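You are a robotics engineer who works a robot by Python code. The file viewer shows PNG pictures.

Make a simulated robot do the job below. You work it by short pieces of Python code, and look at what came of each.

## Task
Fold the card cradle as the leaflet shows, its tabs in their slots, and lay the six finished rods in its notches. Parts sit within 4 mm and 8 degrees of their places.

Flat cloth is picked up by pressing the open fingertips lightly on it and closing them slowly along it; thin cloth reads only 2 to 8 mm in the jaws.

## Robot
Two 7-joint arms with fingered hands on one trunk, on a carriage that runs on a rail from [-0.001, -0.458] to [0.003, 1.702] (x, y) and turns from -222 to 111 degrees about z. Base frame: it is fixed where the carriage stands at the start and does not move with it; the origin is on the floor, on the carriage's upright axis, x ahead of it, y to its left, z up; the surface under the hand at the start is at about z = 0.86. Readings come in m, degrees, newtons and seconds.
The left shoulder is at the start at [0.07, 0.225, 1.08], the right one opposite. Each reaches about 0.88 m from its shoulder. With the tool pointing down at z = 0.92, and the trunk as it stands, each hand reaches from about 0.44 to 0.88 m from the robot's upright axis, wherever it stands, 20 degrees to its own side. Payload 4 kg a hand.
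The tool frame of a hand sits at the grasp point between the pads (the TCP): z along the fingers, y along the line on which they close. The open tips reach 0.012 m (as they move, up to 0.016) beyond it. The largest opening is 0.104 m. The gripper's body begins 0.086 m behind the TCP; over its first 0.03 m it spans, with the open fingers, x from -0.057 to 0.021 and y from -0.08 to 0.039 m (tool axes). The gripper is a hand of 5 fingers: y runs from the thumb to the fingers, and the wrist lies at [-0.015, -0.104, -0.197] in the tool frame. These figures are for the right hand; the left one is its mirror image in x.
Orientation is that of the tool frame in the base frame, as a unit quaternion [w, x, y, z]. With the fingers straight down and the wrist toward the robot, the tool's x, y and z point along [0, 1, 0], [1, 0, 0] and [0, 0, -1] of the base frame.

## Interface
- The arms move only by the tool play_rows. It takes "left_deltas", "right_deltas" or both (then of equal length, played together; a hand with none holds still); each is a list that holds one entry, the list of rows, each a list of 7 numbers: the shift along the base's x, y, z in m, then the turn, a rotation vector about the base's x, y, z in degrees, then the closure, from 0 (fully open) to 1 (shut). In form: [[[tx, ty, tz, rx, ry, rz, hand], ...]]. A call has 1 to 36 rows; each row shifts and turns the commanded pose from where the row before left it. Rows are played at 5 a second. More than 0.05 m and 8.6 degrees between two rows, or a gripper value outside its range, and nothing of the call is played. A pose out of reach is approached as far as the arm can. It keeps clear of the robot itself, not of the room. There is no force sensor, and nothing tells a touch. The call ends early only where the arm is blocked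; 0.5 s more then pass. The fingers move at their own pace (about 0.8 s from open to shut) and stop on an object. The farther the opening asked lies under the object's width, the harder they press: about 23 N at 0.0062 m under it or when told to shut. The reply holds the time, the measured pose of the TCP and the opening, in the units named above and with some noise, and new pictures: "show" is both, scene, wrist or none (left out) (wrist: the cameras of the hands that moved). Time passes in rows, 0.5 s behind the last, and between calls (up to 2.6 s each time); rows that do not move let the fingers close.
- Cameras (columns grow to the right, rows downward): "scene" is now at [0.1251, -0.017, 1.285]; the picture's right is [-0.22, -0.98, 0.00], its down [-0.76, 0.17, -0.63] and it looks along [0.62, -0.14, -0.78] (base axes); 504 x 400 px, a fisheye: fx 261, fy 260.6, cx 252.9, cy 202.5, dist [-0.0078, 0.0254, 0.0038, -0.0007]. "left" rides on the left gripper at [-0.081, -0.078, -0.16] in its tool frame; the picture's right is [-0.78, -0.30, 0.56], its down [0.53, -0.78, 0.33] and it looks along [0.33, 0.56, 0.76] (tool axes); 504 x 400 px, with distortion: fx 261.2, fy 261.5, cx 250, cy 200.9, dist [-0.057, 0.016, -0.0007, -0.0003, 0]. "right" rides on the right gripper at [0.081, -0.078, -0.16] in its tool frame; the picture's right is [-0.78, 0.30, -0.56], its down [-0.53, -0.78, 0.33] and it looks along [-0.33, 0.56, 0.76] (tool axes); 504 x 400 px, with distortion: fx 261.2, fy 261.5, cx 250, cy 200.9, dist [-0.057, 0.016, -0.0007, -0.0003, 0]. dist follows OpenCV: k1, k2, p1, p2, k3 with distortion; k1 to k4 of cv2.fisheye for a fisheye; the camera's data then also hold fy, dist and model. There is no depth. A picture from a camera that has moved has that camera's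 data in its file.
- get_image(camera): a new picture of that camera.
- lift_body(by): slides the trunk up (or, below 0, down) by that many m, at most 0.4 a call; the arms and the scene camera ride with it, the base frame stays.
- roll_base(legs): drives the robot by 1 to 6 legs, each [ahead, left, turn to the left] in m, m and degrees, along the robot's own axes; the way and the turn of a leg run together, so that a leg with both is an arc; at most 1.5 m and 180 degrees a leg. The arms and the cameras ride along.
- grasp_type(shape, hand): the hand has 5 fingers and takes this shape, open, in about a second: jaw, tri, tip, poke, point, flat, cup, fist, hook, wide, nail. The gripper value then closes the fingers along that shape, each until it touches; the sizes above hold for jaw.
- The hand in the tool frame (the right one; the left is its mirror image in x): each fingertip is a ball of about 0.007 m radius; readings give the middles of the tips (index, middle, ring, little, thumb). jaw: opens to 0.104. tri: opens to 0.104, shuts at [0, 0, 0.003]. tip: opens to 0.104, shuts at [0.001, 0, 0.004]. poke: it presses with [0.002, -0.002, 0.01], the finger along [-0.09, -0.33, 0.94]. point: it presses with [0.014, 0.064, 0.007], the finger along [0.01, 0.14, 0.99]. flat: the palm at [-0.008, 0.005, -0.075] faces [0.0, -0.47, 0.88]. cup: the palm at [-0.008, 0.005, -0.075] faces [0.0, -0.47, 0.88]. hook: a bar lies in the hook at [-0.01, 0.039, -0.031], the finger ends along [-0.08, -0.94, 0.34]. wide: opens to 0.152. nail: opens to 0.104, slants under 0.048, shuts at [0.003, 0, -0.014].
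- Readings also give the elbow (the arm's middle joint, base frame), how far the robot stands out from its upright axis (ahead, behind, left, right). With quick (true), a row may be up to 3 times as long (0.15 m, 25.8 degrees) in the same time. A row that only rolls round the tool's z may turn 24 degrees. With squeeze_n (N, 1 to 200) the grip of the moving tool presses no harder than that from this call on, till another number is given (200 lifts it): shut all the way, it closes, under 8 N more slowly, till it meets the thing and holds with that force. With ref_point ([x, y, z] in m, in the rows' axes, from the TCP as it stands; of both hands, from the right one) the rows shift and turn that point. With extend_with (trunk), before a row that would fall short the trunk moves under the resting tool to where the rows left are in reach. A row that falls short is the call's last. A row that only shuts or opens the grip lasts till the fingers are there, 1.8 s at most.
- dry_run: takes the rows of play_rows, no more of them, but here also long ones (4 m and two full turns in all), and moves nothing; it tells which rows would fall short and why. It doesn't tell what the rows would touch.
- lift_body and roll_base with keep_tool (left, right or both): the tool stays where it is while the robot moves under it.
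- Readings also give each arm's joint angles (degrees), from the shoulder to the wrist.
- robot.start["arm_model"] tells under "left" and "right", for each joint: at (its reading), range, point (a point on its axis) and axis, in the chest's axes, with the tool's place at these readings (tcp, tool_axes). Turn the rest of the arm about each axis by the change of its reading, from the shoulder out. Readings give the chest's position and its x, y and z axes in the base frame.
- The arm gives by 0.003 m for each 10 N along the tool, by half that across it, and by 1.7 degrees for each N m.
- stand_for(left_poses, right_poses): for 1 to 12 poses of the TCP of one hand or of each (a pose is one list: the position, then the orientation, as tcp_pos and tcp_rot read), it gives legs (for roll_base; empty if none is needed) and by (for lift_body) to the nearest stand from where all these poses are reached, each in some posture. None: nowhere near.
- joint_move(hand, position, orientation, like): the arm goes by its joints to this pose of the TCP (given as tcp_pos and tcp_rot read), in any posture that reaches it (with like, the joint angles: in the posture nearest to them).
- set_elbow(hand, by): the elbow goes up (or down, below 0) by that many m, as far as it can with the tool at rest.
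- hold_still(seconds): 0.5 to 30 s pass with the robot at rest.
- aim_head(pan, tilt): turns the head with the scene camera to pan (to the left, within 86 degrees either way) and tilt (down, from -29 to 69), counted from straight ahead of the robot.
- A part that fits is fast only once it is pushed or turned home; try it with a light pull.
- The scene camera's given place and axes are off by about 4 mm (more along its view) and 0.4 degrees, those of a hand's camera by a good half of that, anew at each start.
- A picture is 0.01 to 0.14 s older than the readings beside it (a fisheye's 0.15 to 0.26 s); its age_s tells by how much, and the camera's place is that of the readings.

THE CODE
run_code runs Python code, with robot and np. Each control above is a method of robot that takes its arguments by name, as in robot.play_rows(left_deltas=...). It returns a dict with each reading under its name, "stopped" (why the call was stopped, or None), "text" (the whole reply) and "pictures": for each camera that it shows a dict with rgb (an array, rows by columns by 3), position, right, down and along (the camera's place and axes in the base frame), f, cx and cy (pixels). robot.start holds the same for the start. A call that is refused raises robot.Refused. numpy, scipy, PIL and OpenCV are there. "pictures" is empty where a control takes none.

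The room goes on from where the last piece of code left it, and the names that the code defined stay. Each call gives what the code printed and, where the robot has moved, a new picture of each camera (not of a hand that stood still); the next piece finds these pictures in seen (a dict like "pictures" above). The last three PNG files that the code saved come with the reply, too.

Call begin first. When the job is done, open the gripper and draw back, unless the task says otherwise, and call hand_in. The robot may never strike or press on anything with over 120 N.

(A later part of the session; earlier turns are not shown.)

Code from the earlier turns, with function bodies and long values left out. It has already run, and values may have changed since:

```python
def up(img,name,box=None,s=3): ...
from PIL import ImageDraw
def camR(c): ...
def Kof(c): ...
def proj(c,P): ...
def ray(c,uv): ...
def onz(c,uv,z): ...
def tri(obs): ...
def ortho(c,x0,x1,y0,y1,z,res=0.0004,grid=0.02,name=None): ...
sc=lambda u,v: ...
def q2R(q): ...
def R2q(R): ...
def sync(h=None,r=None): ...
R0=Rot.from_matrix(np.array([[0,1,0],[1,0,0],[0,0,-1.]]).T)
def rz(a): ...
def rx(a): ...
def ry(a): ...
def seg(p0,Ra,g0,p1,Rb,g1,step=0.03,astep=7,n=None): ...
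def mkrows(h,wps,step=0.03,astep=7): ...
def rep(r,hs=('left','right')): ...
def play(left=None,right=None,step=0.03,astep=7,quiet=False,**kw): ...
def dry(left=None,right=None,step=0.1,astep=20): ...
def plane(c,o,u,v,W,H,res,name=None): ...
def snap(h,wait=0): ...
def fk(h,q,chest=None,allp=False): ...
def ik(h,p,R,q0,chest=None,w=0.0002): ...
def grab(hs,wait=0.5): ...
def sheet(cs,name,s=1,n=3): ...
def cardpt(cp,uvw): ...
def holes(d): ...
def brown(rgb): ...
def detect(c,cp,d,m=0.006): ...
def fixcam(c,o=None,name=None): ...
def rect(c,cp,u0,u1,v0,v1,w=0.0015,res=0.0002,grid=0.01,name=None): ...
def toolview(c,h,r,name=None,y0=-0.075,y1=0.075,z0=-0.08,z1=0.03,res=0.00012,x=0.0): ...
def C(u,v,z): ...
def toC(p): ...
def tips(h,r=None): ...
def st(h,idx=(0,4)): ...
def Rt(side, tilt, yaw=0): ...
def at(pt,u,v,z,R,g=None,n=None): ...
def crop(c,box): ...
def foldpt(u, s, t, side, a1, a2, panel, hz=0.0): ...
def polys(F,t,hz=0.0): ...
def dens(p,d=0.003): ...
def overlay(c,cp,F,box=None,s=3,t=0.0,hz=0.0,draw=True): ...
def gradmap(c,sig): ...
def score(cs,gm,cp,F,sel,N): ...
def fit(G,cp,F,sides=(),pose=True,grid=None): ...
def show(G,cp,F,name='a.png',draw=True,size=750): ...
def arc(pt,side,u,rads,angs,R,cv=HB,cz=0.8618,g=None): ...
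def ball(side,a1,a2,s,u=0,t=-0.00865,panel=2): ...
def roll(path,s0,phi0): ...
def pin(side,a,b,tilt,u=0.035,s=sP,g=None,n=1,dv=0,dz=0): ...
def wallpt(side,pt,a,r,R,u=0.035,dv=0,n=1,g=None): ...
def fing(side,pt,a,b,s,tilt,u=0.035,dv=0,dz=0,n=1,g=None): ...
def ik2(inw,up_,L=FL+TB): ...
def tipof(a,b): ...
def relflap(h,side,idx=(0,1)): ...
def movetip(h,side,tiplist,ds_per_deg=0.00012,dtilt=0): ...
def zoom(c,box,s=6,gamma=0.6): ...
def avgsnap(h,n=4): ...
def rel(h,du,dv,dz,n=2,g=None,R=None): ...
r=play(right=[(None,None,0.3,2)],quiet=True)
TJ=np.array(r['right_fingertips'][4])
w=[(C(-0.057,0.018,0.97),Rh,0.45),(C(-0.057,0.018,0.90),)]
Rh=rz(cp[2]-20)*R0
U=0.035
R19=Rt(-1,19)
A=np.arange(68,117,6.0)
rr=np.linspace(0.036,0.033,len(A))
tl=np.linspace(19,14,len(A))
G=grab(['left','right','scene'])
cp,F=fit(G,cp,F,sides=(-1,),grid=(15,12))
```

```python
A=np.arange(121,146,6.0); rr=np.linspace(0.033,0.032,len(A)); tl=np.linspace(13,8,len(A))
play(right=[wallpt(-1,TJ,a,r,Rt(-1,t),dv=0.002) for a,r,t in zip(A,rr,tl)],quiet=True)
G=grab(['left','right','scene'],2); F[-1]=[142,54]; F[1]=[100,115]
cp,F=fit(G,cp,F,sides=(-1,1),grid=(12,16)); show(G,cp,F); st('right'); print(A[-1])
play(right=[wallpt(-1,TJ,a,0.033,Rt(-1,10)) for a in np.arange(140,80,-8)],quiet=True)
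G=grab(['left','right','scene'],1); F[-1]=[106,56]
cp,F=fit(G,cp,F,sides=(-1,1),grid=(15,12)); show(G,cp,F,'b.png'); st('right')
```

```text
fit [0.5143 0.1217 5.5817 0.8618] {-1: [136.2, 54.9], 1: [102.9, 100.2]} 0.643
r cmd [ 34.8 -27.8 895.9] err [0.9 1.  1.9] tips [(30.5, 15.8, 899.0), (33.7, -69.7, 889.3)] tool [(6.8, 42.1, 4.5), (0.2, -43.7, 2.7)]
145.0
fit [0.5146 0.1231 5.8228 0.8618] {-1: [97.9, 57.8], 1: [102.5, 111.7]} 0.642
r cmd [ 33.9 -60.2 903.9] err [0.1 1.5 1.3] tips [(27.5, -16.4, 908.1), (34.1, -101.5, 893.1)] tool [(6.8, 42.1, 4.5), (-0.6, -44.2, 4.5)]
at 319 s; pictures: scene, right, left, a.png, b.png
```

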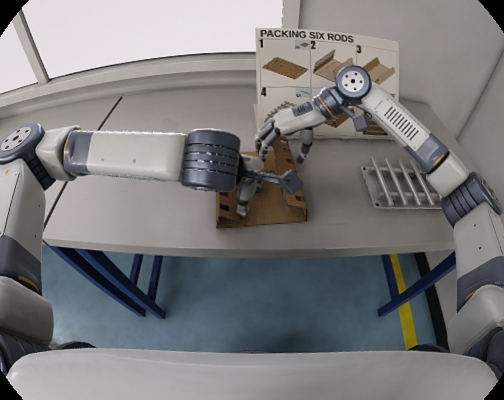

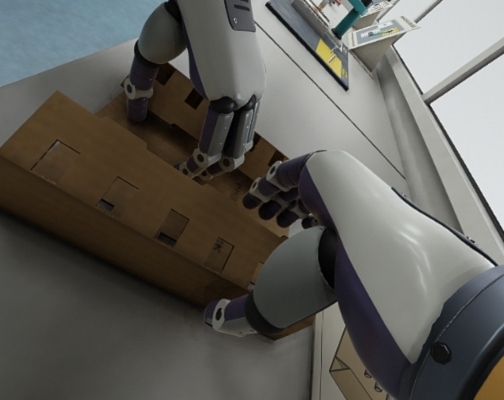

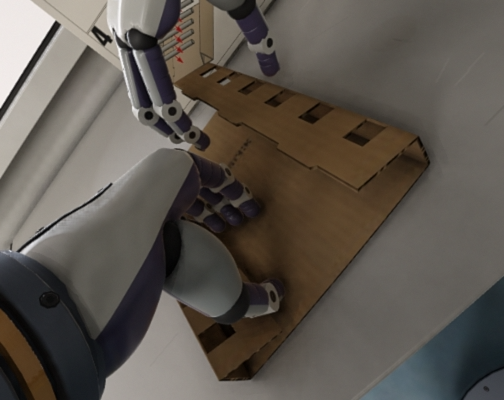

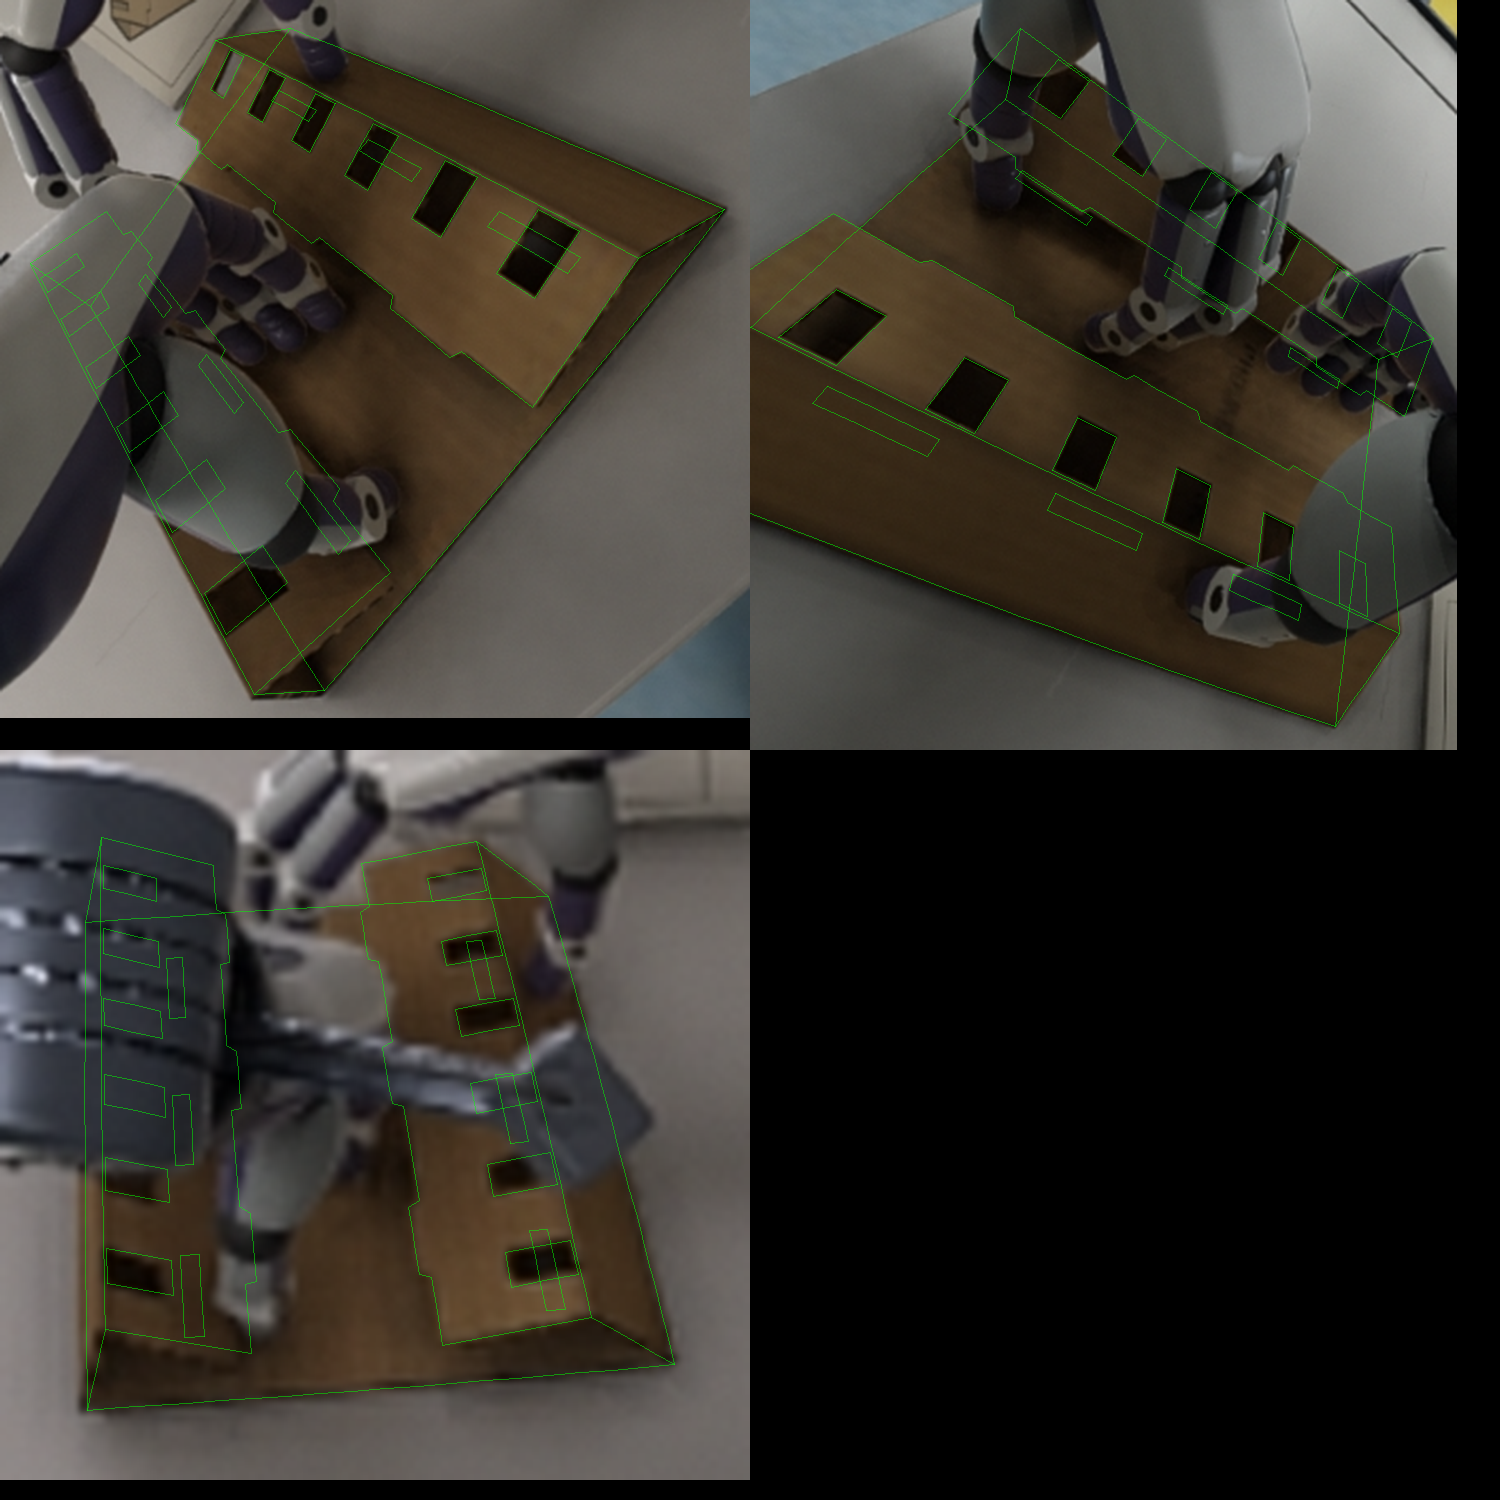

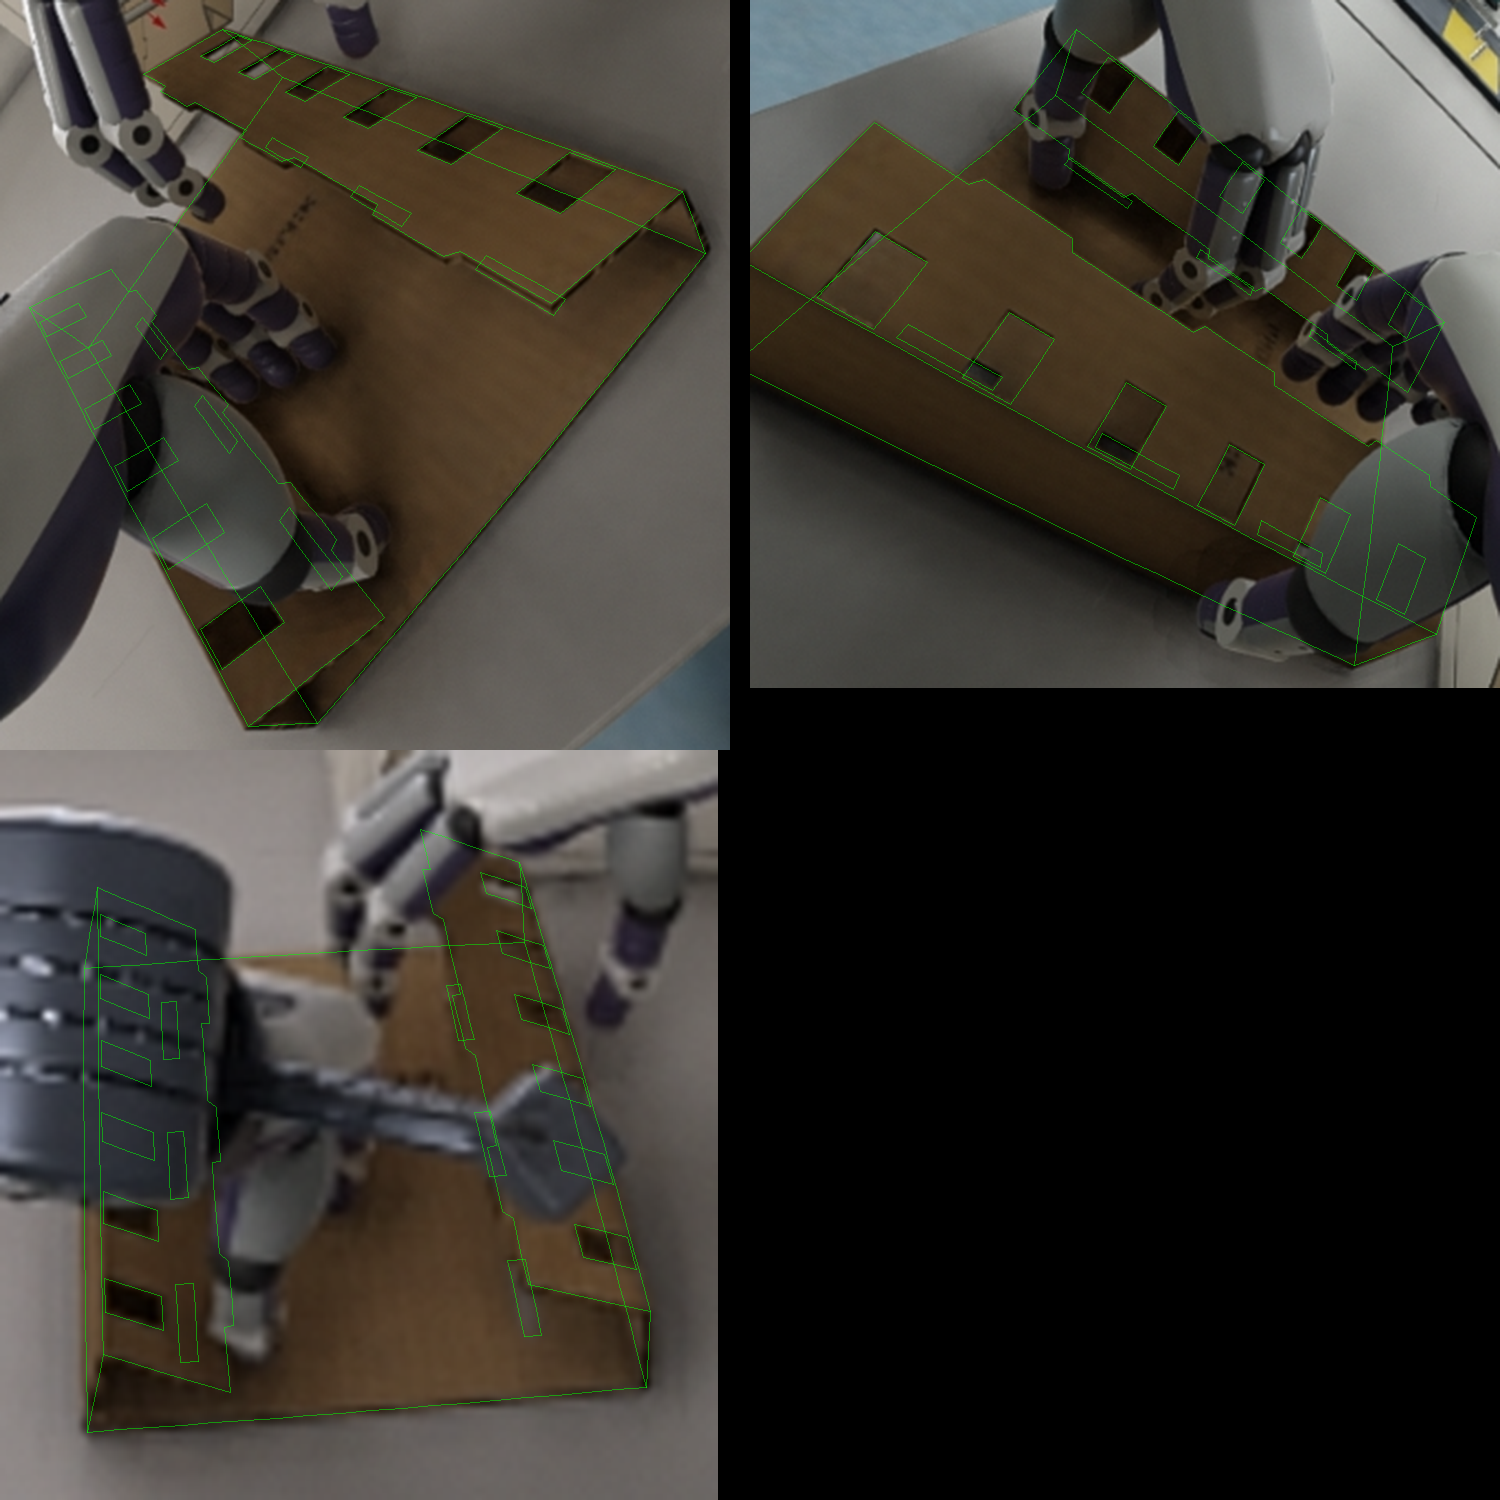

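```python
c=avgsnap('left',6); GL=c
box=(335,115,445,205)
def ov2(c,cp,F,box,s,hz,ts=(-0.00165,0.00165),gamma=0.6):
    im=zoom(c,box,s,gamma); d=ImageDraw.Draw(im,'RGBA'); c=fixcam(c)
    for t,col in zip(ts,((0,255,0,150),(255,0,0,150))):
        for _,p in polys(F,t,hz):
            q=proj(c,cardpt(cp,dens(p,0.01))); d.line([tuple(x) for x in (q+0.5-np.array(box[:2]))*s],fill=col)
    return im
sheet([zoom(c,box,6.8),ov2(c,cp,F,box,6.8,0),zoom(c,(200,320,300,395),7.4),ov2(c,cp,F,box,6.8,0.00165)],'a.png',n=2)
```

```text
at 319 s; pictures: a.png
```

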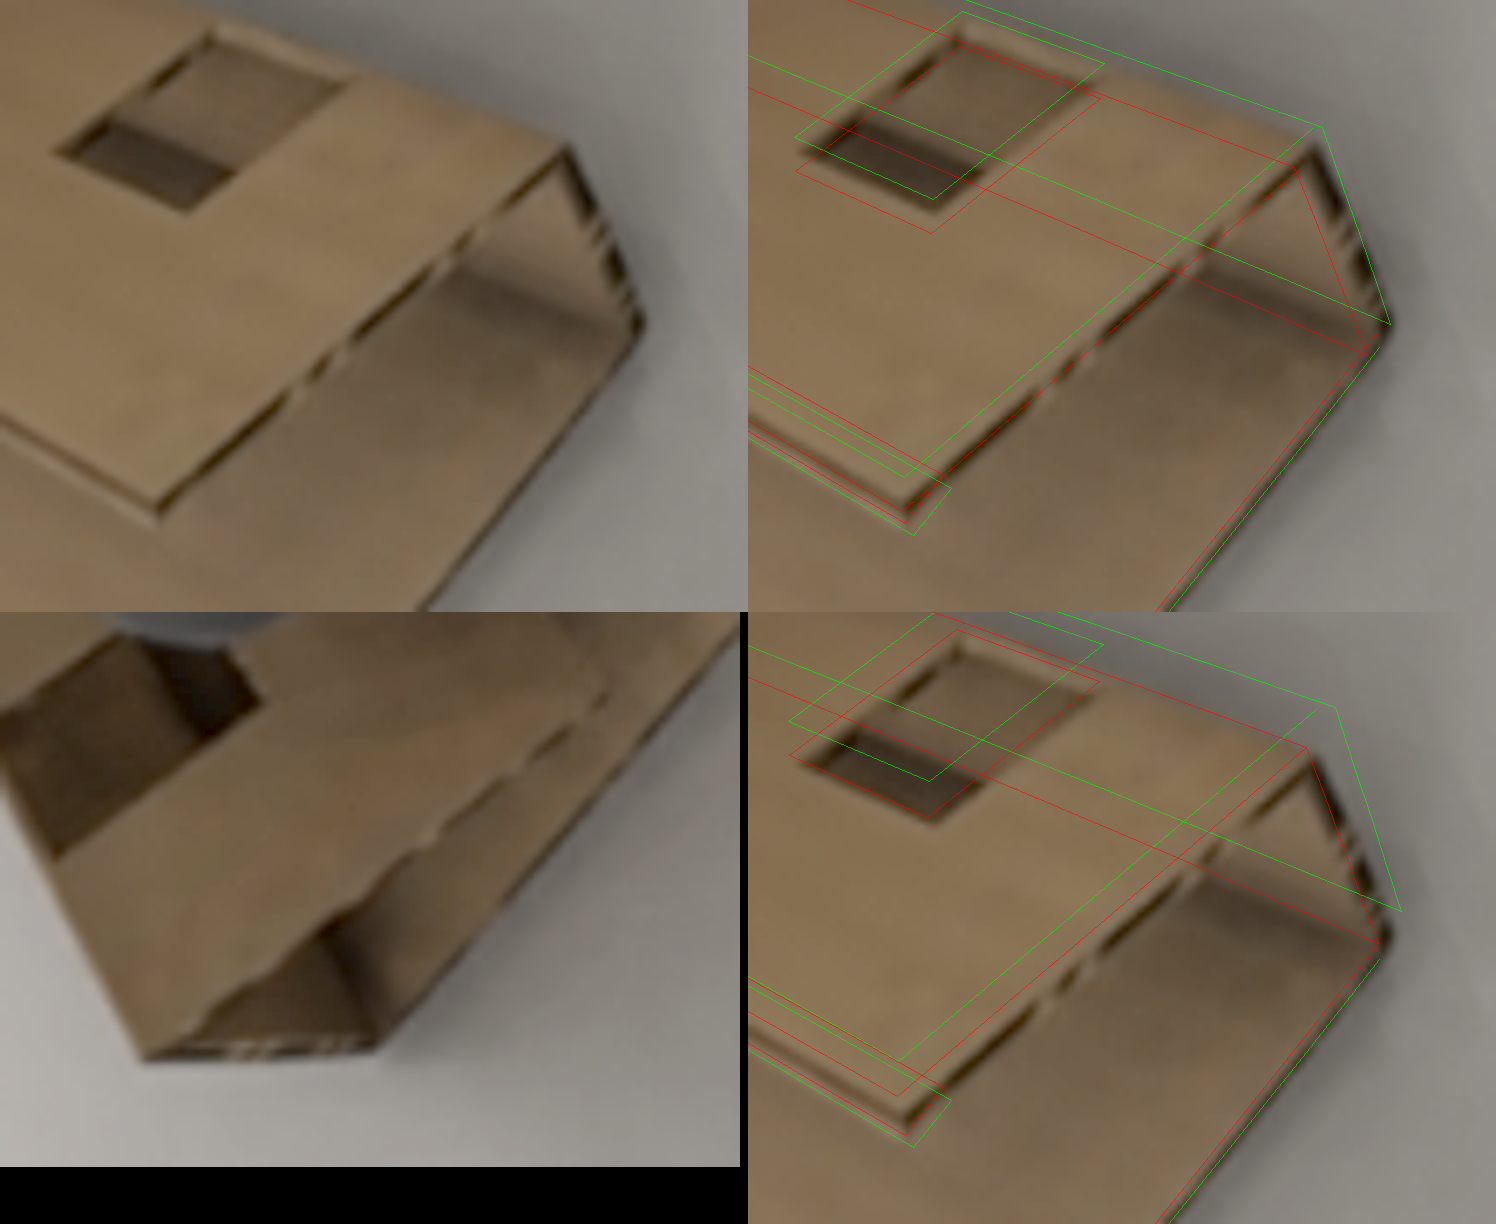

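```python
A=np.arange(98,153,6.0); rr=np.linspace(0.037,0.034,len(A)); tl=np.linspace(12,4,len(A))
play(right=[wallpt(-1,TJ,88,0.037,Rt(-1,12))]+[wallpt(-1,TJ,a,r,Rt(-1,t),dv=0.001) for a,r,t in zip(A,rr,tl)],quiet=True)
G=grab(['left','right','scene'],0.5); F[-1]=[144,54]
cp,F=fit(G,cp,F,sides=(-1,),grid=(9,12)); show(G,cp,F); st('right'); print(A[-1],tipof(*F[-1]))
```

```text
fit [0.5153 0.1213 5.4222 0.8618] {-1: [139.9, 55.7], 1: [102.5, 111.7]} 0.642
r cmd [ 34.  -16.7 891.1] err [ 0.6 -1.8  4.6] tips [(28.0, 23.8, 893.7), (34.3, -65.4, 889.7)] tool [(6.8, 42.1, 4.5), (0.3, -47.1, 3.2)]
152.0 (np.float64(77.9), np.float64(14.3))
at 322 s; pictures: scene, right, a.png
```

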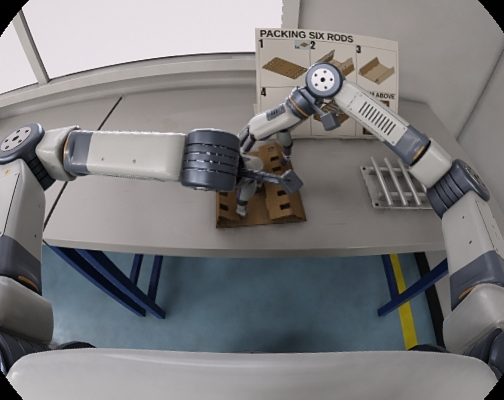

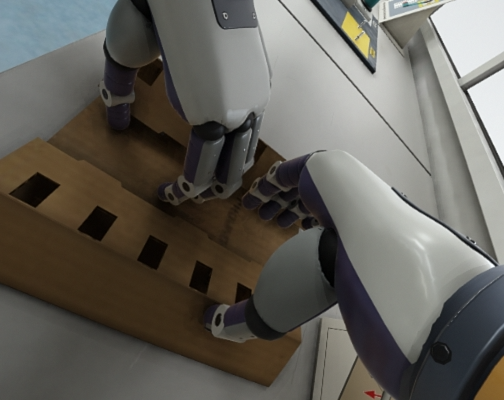

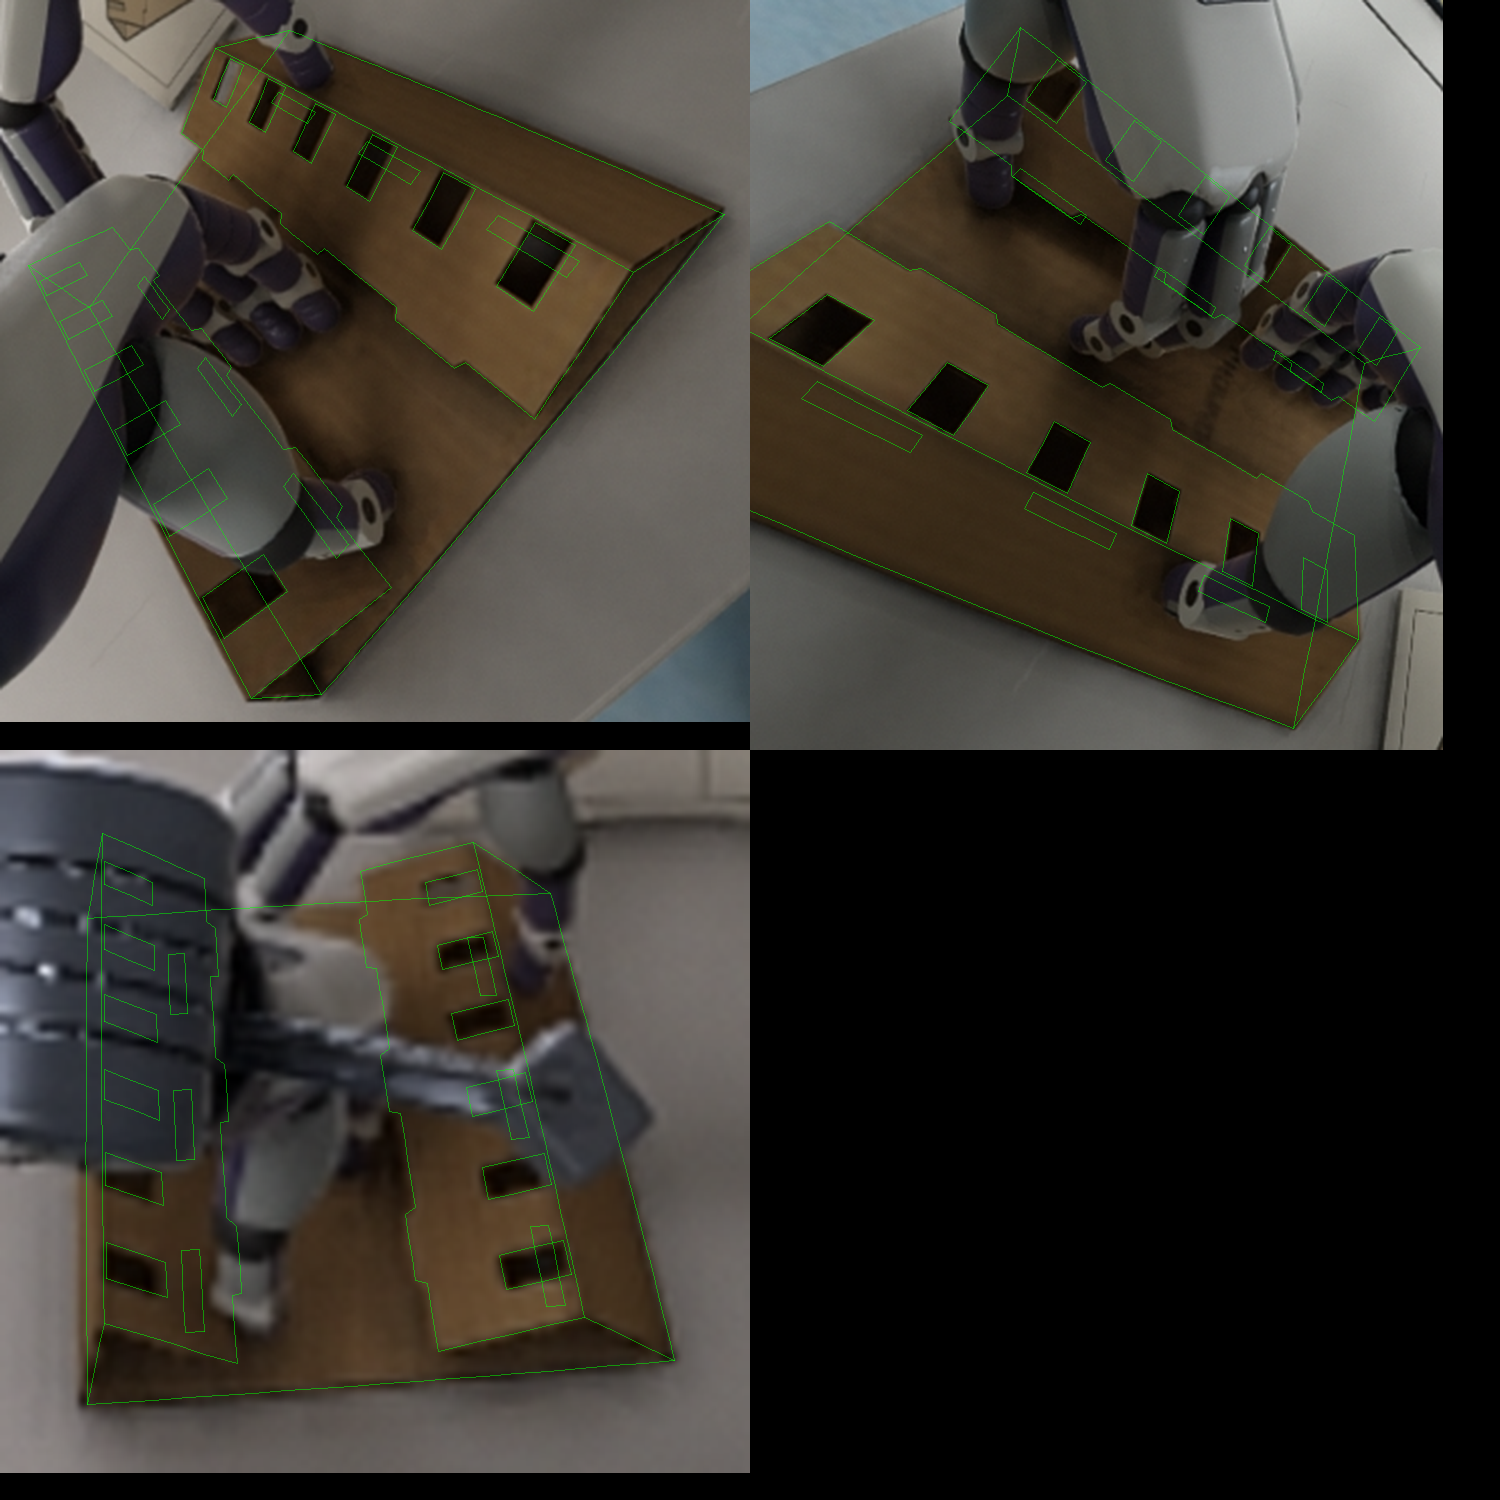

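```python
play(right=[rel('right',0,-0.002,0.002)],quiet=True); st('right')
G=grab(['left','right','scene'],15); cp,F=fit(G,cp,F,sides=(-1,))
play(right=[wallpt(-1,TJ,a,0.035,Rt(-1,8)) for a in np.arange(140,85,-8)],quiet=True)
F[-1]=[108,56]
for wt in (0.5,5,15):
    G=grab(['left','right','scene'],wt); cp,F=fit(G,cp,F,sides=(-1,),grid=(9,8))
show(G,cp,F); st('right')
```

```text
r cmd [ 34.  -18.7 893.1] err [ 1.1 -0.4  3.1] tips [(28.5, 23.2, 894.3), (35.2, -61.4, 890.8)] tool [(6.8, 42.1, 4.5), (-0.3, -42.6, 2.8)]
fit [0.5149 0.1247 6.7897 0.8618] {-1: [138.7, 55.9], 1: [102.5, 111.7]} 0.624
fit [0.5139 0.1245 6.9026 0.8618] {-1: [111.6, 54.5], 1: [102.5, 111.7]} 0.632
fit [0.5139 0.1244 6.7874 0.8618] {-1: [111.5, 54.7], 1: [102.5, 111.7]} 0.631
fit [0.5139 0.1246 6.9685 0.8618] {-1: [111.6, 54.4], 1: [102.5, 111.7]} 0.632
r cmd [ 35.4 -53.9 905.8] err [-0.5  1.4  3.3] tips [(28.3, -10.2, 910.5), (35.3, -95.9, 900.5)] tool [(6.8, 42.1, 4.5), (-0.6, -44.2, 2.4)]
at 360 s; pictures: scene, right, a.png
```

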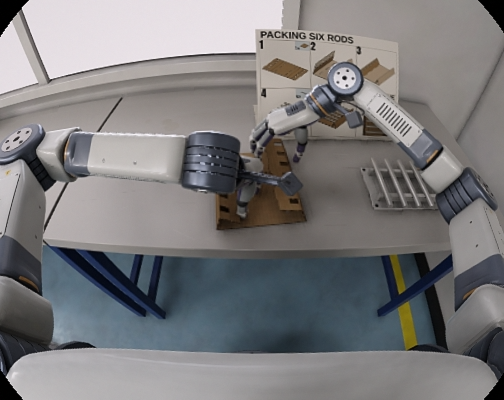

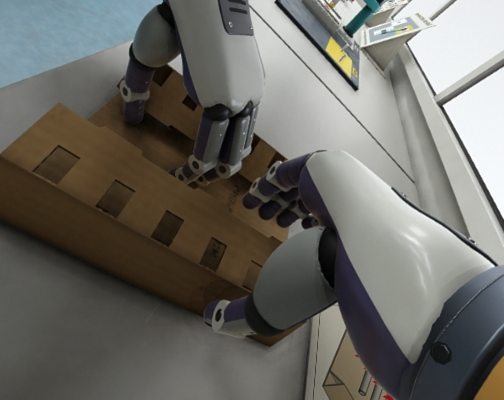

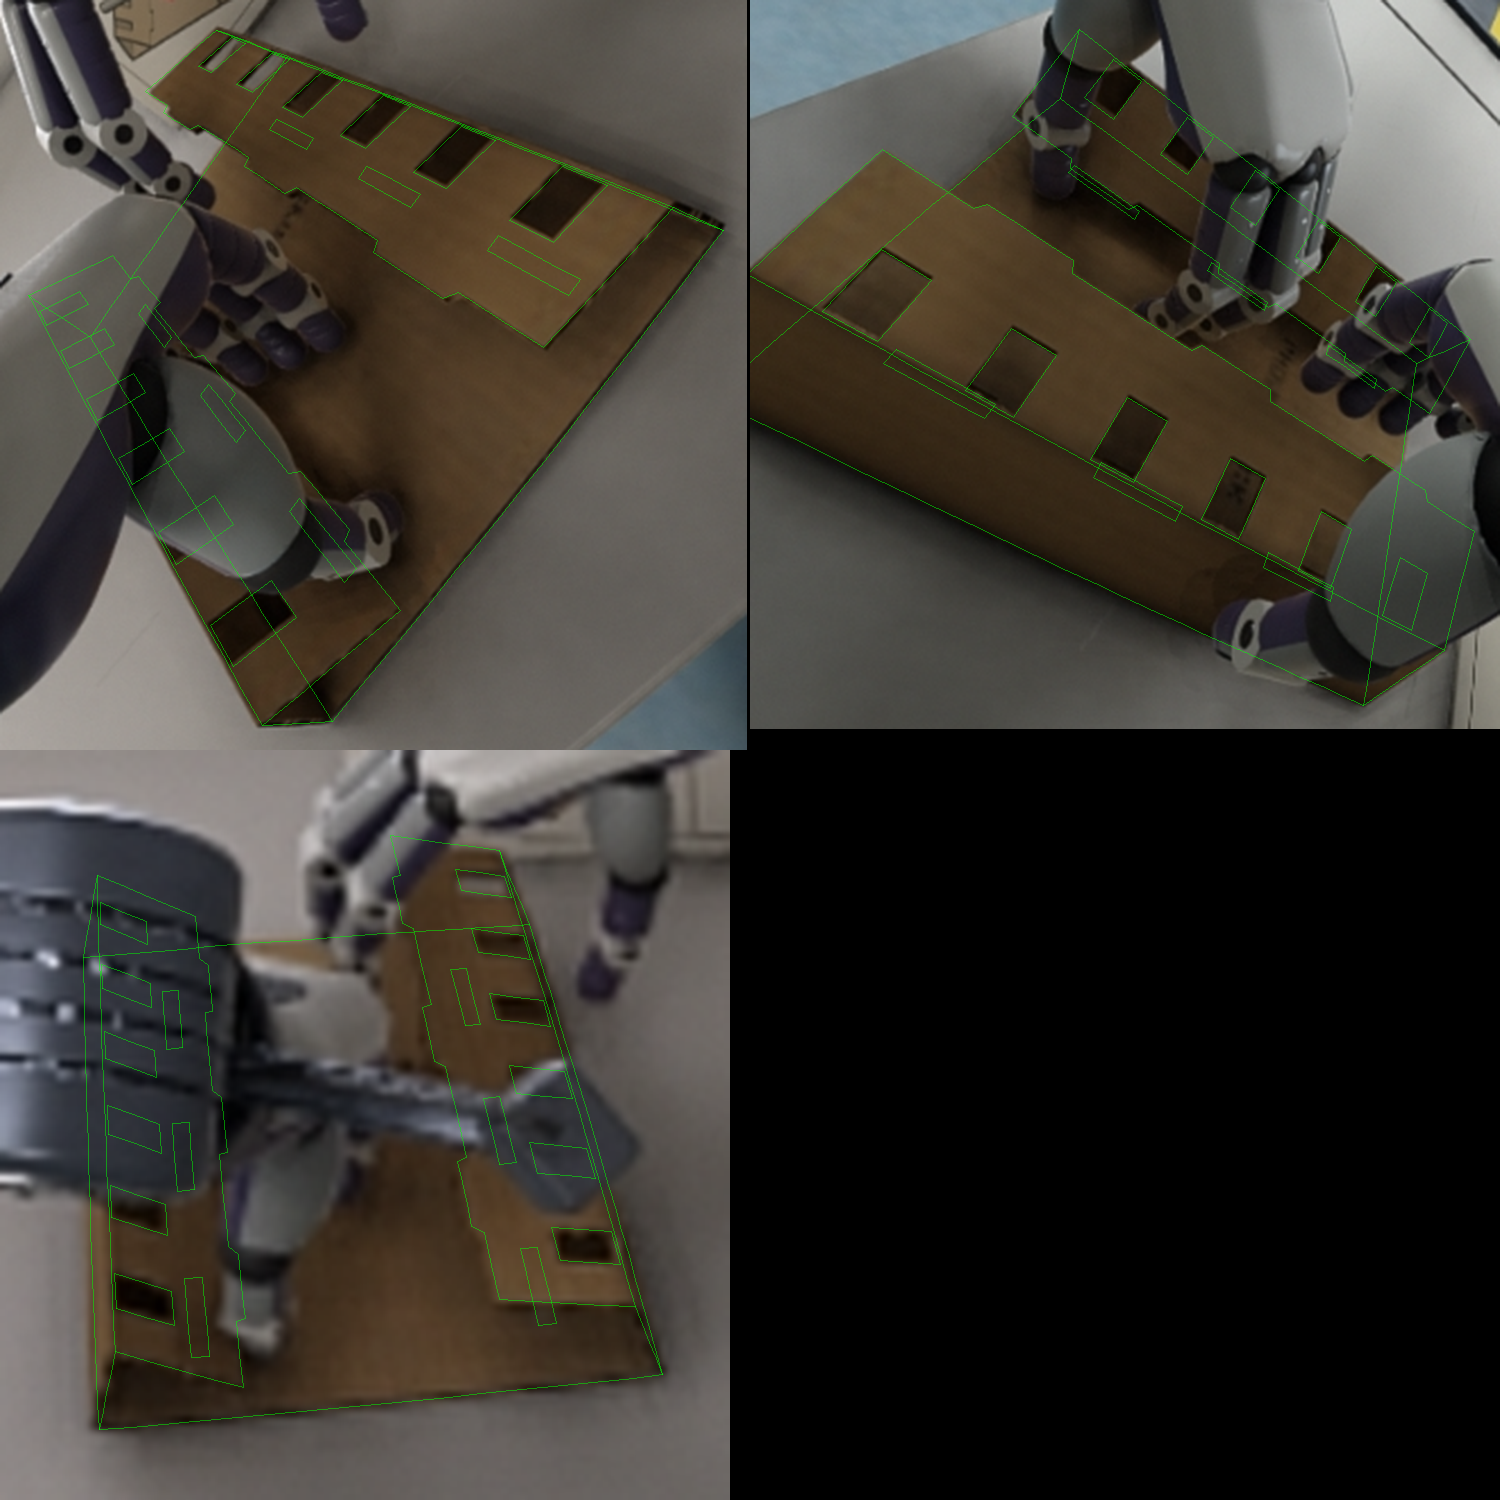

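```python
play(right=[rel('right',0,0.003,0.042,n=3)],quiet=True)
r=play(right=[(None,Rt(-1,22),0.5,3),(None,None,0.5,2)],quiet=True); print(r['right_fingertips']); sync('right')
FR_=np.mean(np.array(r['right_fingertips'][:2]),0); FR_[0]=0.0; print(FR_)
a0,b0_=F[-1]
play(right=[fing(-1,FR_,a0,b0_,0.039,22,dz=0.018,n=3),fing(-1,FR_,a0,b0_,0.039,22,dz=0.001,n=3)],quiet=True); st('right',(0,1,4))
B=np.linspace(b0_,108,10)[1:]; ss=np.linspace(0.039,0.0345,10)[1:]; tl=np.linspace(22,6,10)[1:]; AA=np.linspace(a0,110,10)[1:]
play(right=[fing(-1,FR_,a,b,s,t) for a,b,s,t in zip(AA,B,ss,tl)],quiet=True)
G=grab(['left','right','scene']); F[-1]=[113,100]
cp,F=fit(G,cp,F,sides=(-1,),grid=(12,20)); show(G,cp,F); st('right',(0,1,4)); print(tipof(*F[-1]),relflap('right',-1))
```

```text
[[0.0065, 0.0313, 0.0036], [-0.0109, 0.0321, 0.0023], [-0.0269, 0.0338, -0.0008], [-0.0428, 0.0359, -0.012], [-0.0004, -0.0305, 0.0025]]
[0.     0.0317 0.0029]
r cmd [ 35.  -68.8 910.5] err [ 2.5 -1.1 -1.2] tips [(31.5, -37.9, 917.5), (47.7, -39.0, 919.0), (36.7, -100.4, 893.4)] tool [(6.0, 32.7, 4.4), (-10.2, 32.2, 2.5), (0.9, -34.3, 3.3)]
fit [0.5145 0.1238 6.7744 0.8618] {-1: [122.5, 96.2], 1: [102.5, 111.7]} 0.659
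r cmd [ 34.7 -73.4 886.5] err [ 1.3 -0.3 -0.1] tips [(30.1, -40.4, 884.9), (46.4, -39.9, 885.9), (35.2, -107.5, 879.3)] tool [(5.8, 33.0, 5.2), (-10.5, 33.5, 4.2), (0.9, -34.3, 3.3)]
(np.float64(59.6), np.float64(5.7)) (np.float64(0.028303720547858367), np.float64(-0.00750264840300838))
at 367 s; pictures: scene, right, a.png
```

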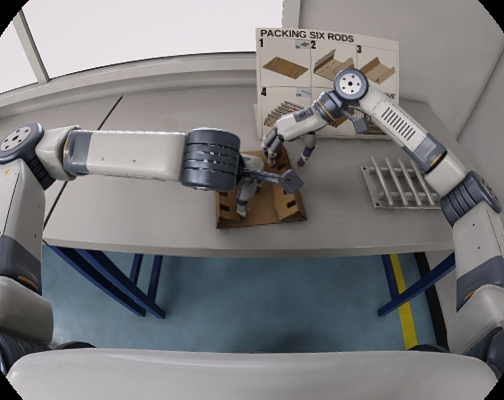

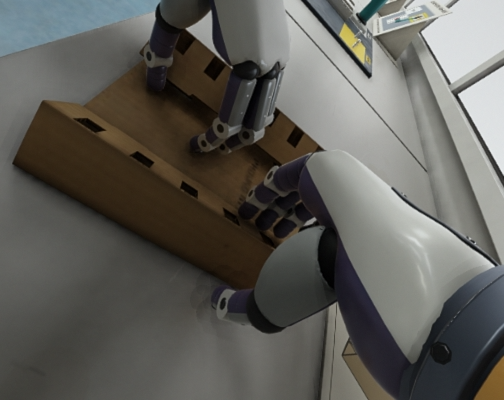

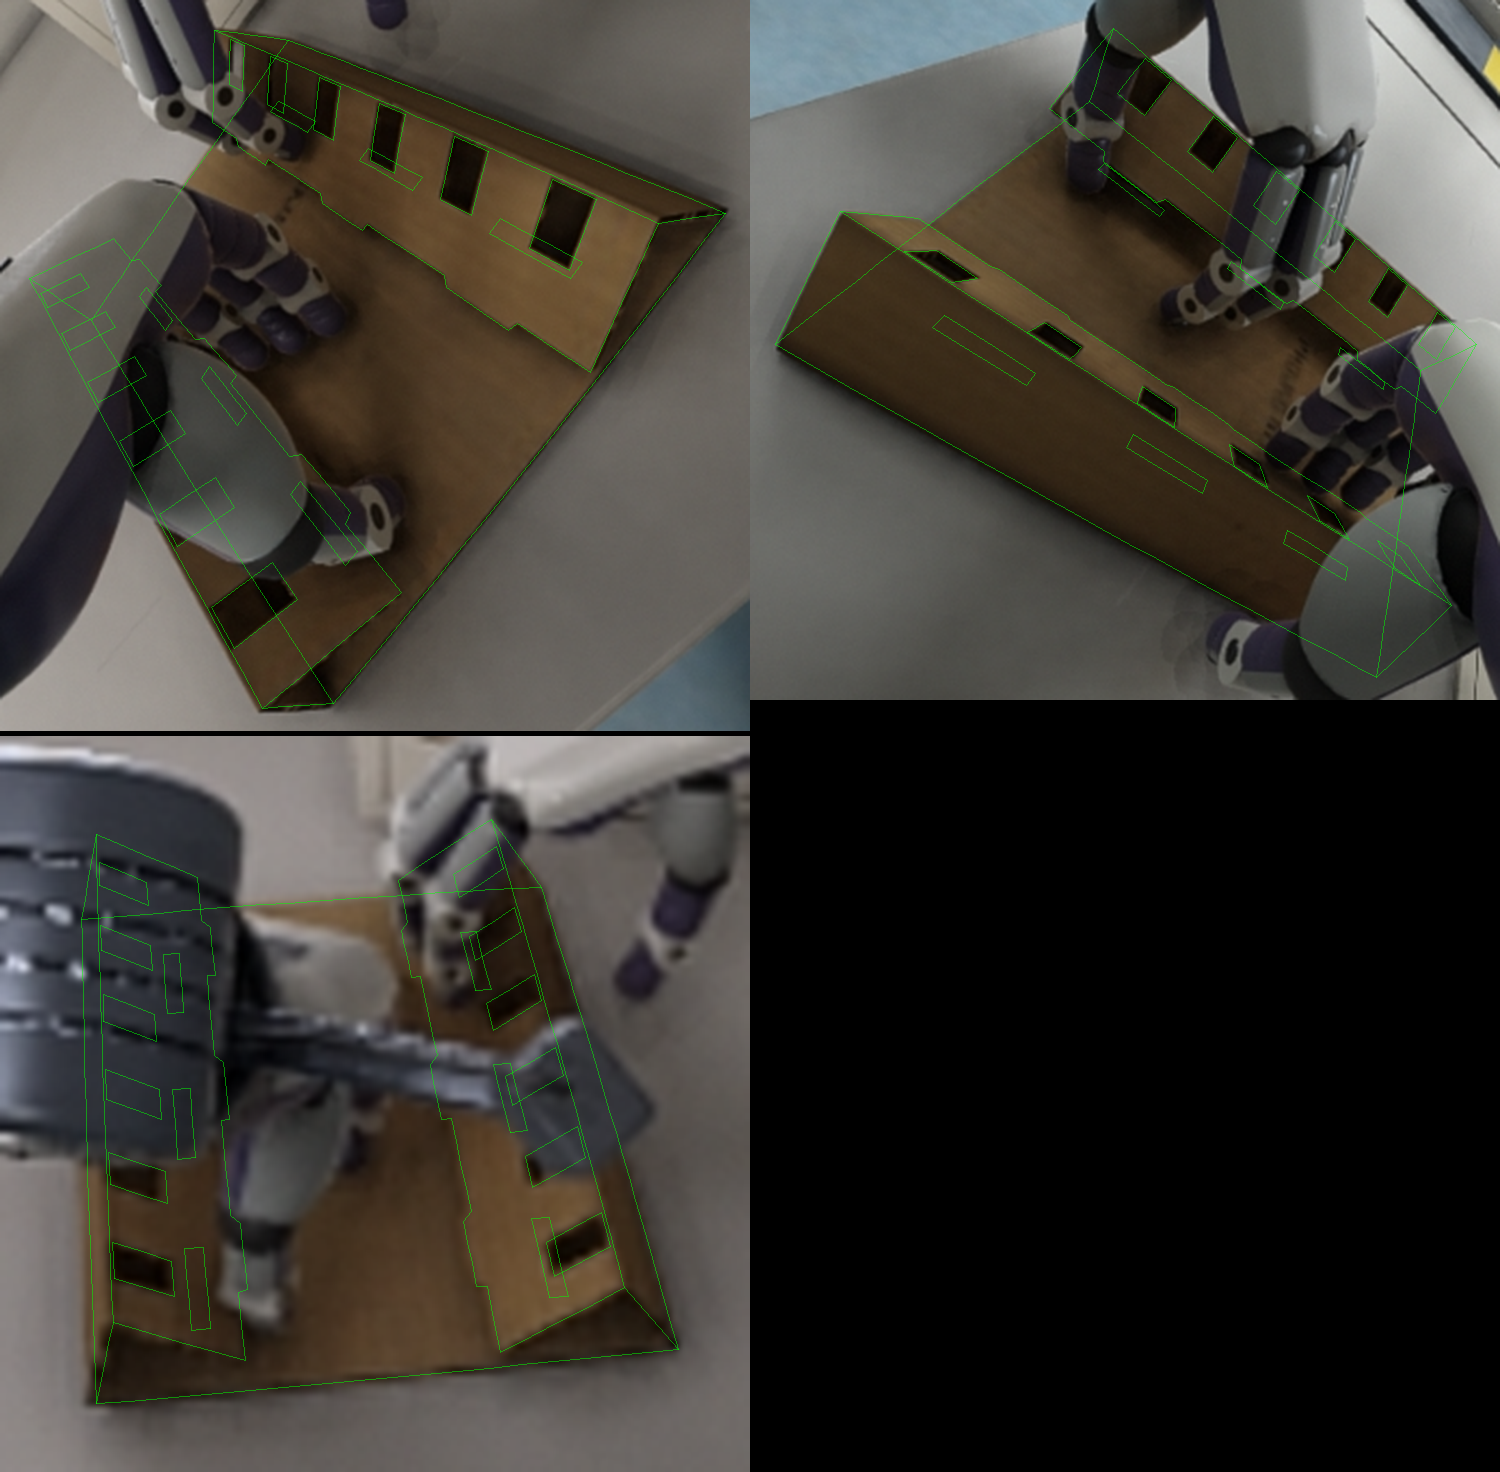

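```python
movetip('right',-1,[(0.055,0.005),(0.050,0.0048),(0.045,0.0045),(0.040,0.0042)],ds_per_deg=0.00006)
G=grab(['left','right','scene']); F[-1]=[104,126]
cp,F=fit(G,cp,F,sides=(-1,),grid=(12,16)); st('right',(0,1,4)); print(tipof(*F[-1]),relflap('right',-1))
zoom(avgsnap('left'),(190,60,450,250),5.5).save('a.png')
```

```text
[118.3 104.1] [ 0.  -3.6  0. ]
[113.3 112. ] [ 0.  -7.8  0.4]
[108.4 119.7] [  0.  -12.    0.6]
[103.5 127. ] [  0.  -16.2   0.7]
fit [0.5133 0.1258 7.3875 0.8618] {-1: [103.3, 127.2], 1: [102.5, 111.7]} 0.641
r cmd [ 34.7 -92.2 887.2] err [1.1 0.4 0.1] tips [(29.9, -58.8, 887.3), (46.4, -58.0, 886.9), (34.7, -125.4, 880.2)] tool [(6.0, 32.7, 3.7), (-10.5, 33.5, 4.2), (0.9, -34.3, 3.3)]
(np.float64(39.9), np.float64(4.2)) (np.float64(0.025631093244360404), np.float64(-0.006612290238769718))
at 370 s; pictures: scene, right, a.png
```

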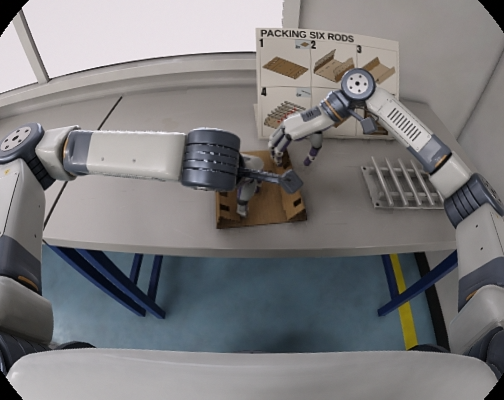

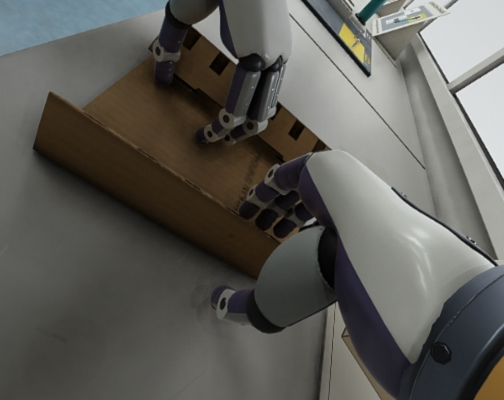

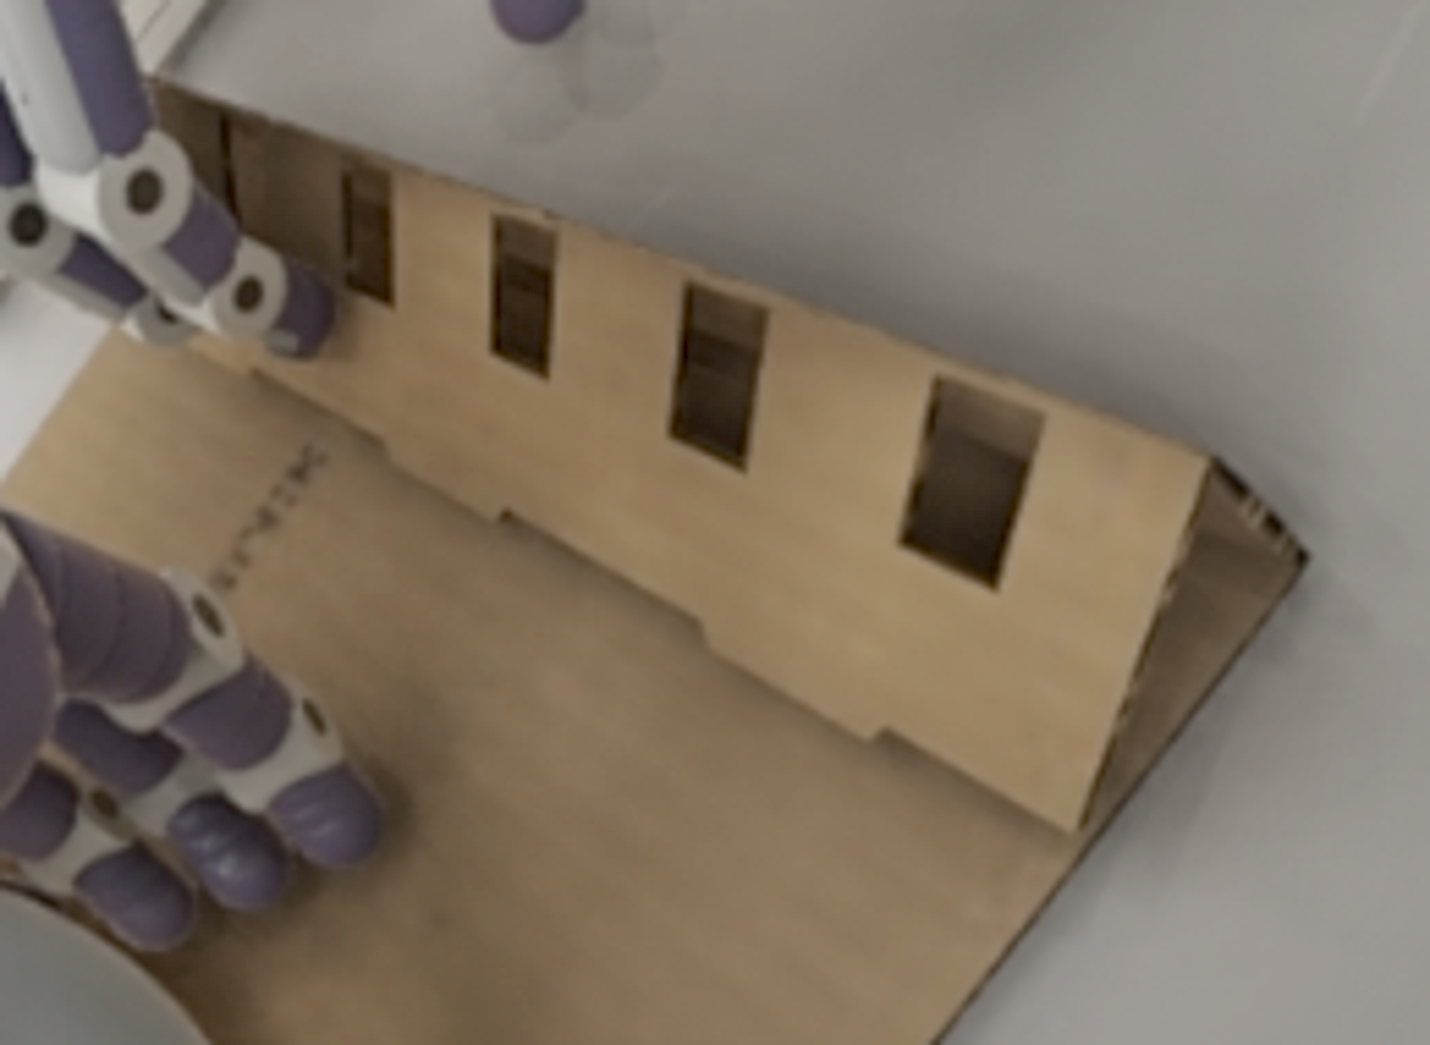

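```python
ims=[]
for d in ((0,-0.0015,0),(0,-0.001,-0.0004),(0,-0.001,-0.0004),(0,-0.001,-0.0004),(0,-0.0007,-0.0007),(0,-0.0005,-0.001)):
    play(right=[rel('right',*d,n=1)],quiet=True); st('right',(0,1)); ims.append(zoom(avgsnap('left',2),(295,120,440,225),3.45))
sheet(ims,'a.png',n=3)
```

```text
r cmd [ 34.7 -93.7 887.2] err [2.2 1.6 0.7] tips [(31.0, -59.1, 887.9), (47.5, -58.4, 887.5)] tool [(6.0, 32.7, 3.7), (-10.5, 33.5, 4.2)]
r cmd [ 34.7 -94.7 886.8] err [2.2 2.2 0.8] tips [(31.0, -59.6, 887.6), (47.5, -58.8, 887.2)] tool [(6.0, 32.7, 3.7), (-10.5, 33.5, 4.2)]
r cmd [ 34.7 -95.7 886.4] err [1.4 1.3 1.5] tips [(30.2, -61.5, 887.9), (46.7, -60.7, 887.5)] tool [(6.0, 32.7, 3.7), (-10.5, 33.5, 4.2)]
r cmd [ 34.7 -96.7 886. ] err [ 0.3  0.7 -0.4] tips [(29.2, -63.0, 885.6), (46.1, -63.2, 886.4)] tool [(6.0, 32.7, 3.7), (-11.0, 32.7, 2.9)]
r cmd [ 34.7 -97.4 885.3] err [ 0.2  1.5 -0. ] tips [(29.1, -62.9, 885.3), (46.2, -62.7, 884.8)] tool [(6.0, 32.7, 3.7), (-11.1, 33.0, 4.2)]
r cmd [ 34.7 -97.9 884.3] err [0.1 1.9 0.7] tips [(28.7, -63.1, 886.1), (46.1, -61.8, 884.9)] tool [(6.3, 32.7, 2.7), (-11.1, 34.0, 4.0)]
at 374 s; pictures: scene, right, a.png
```

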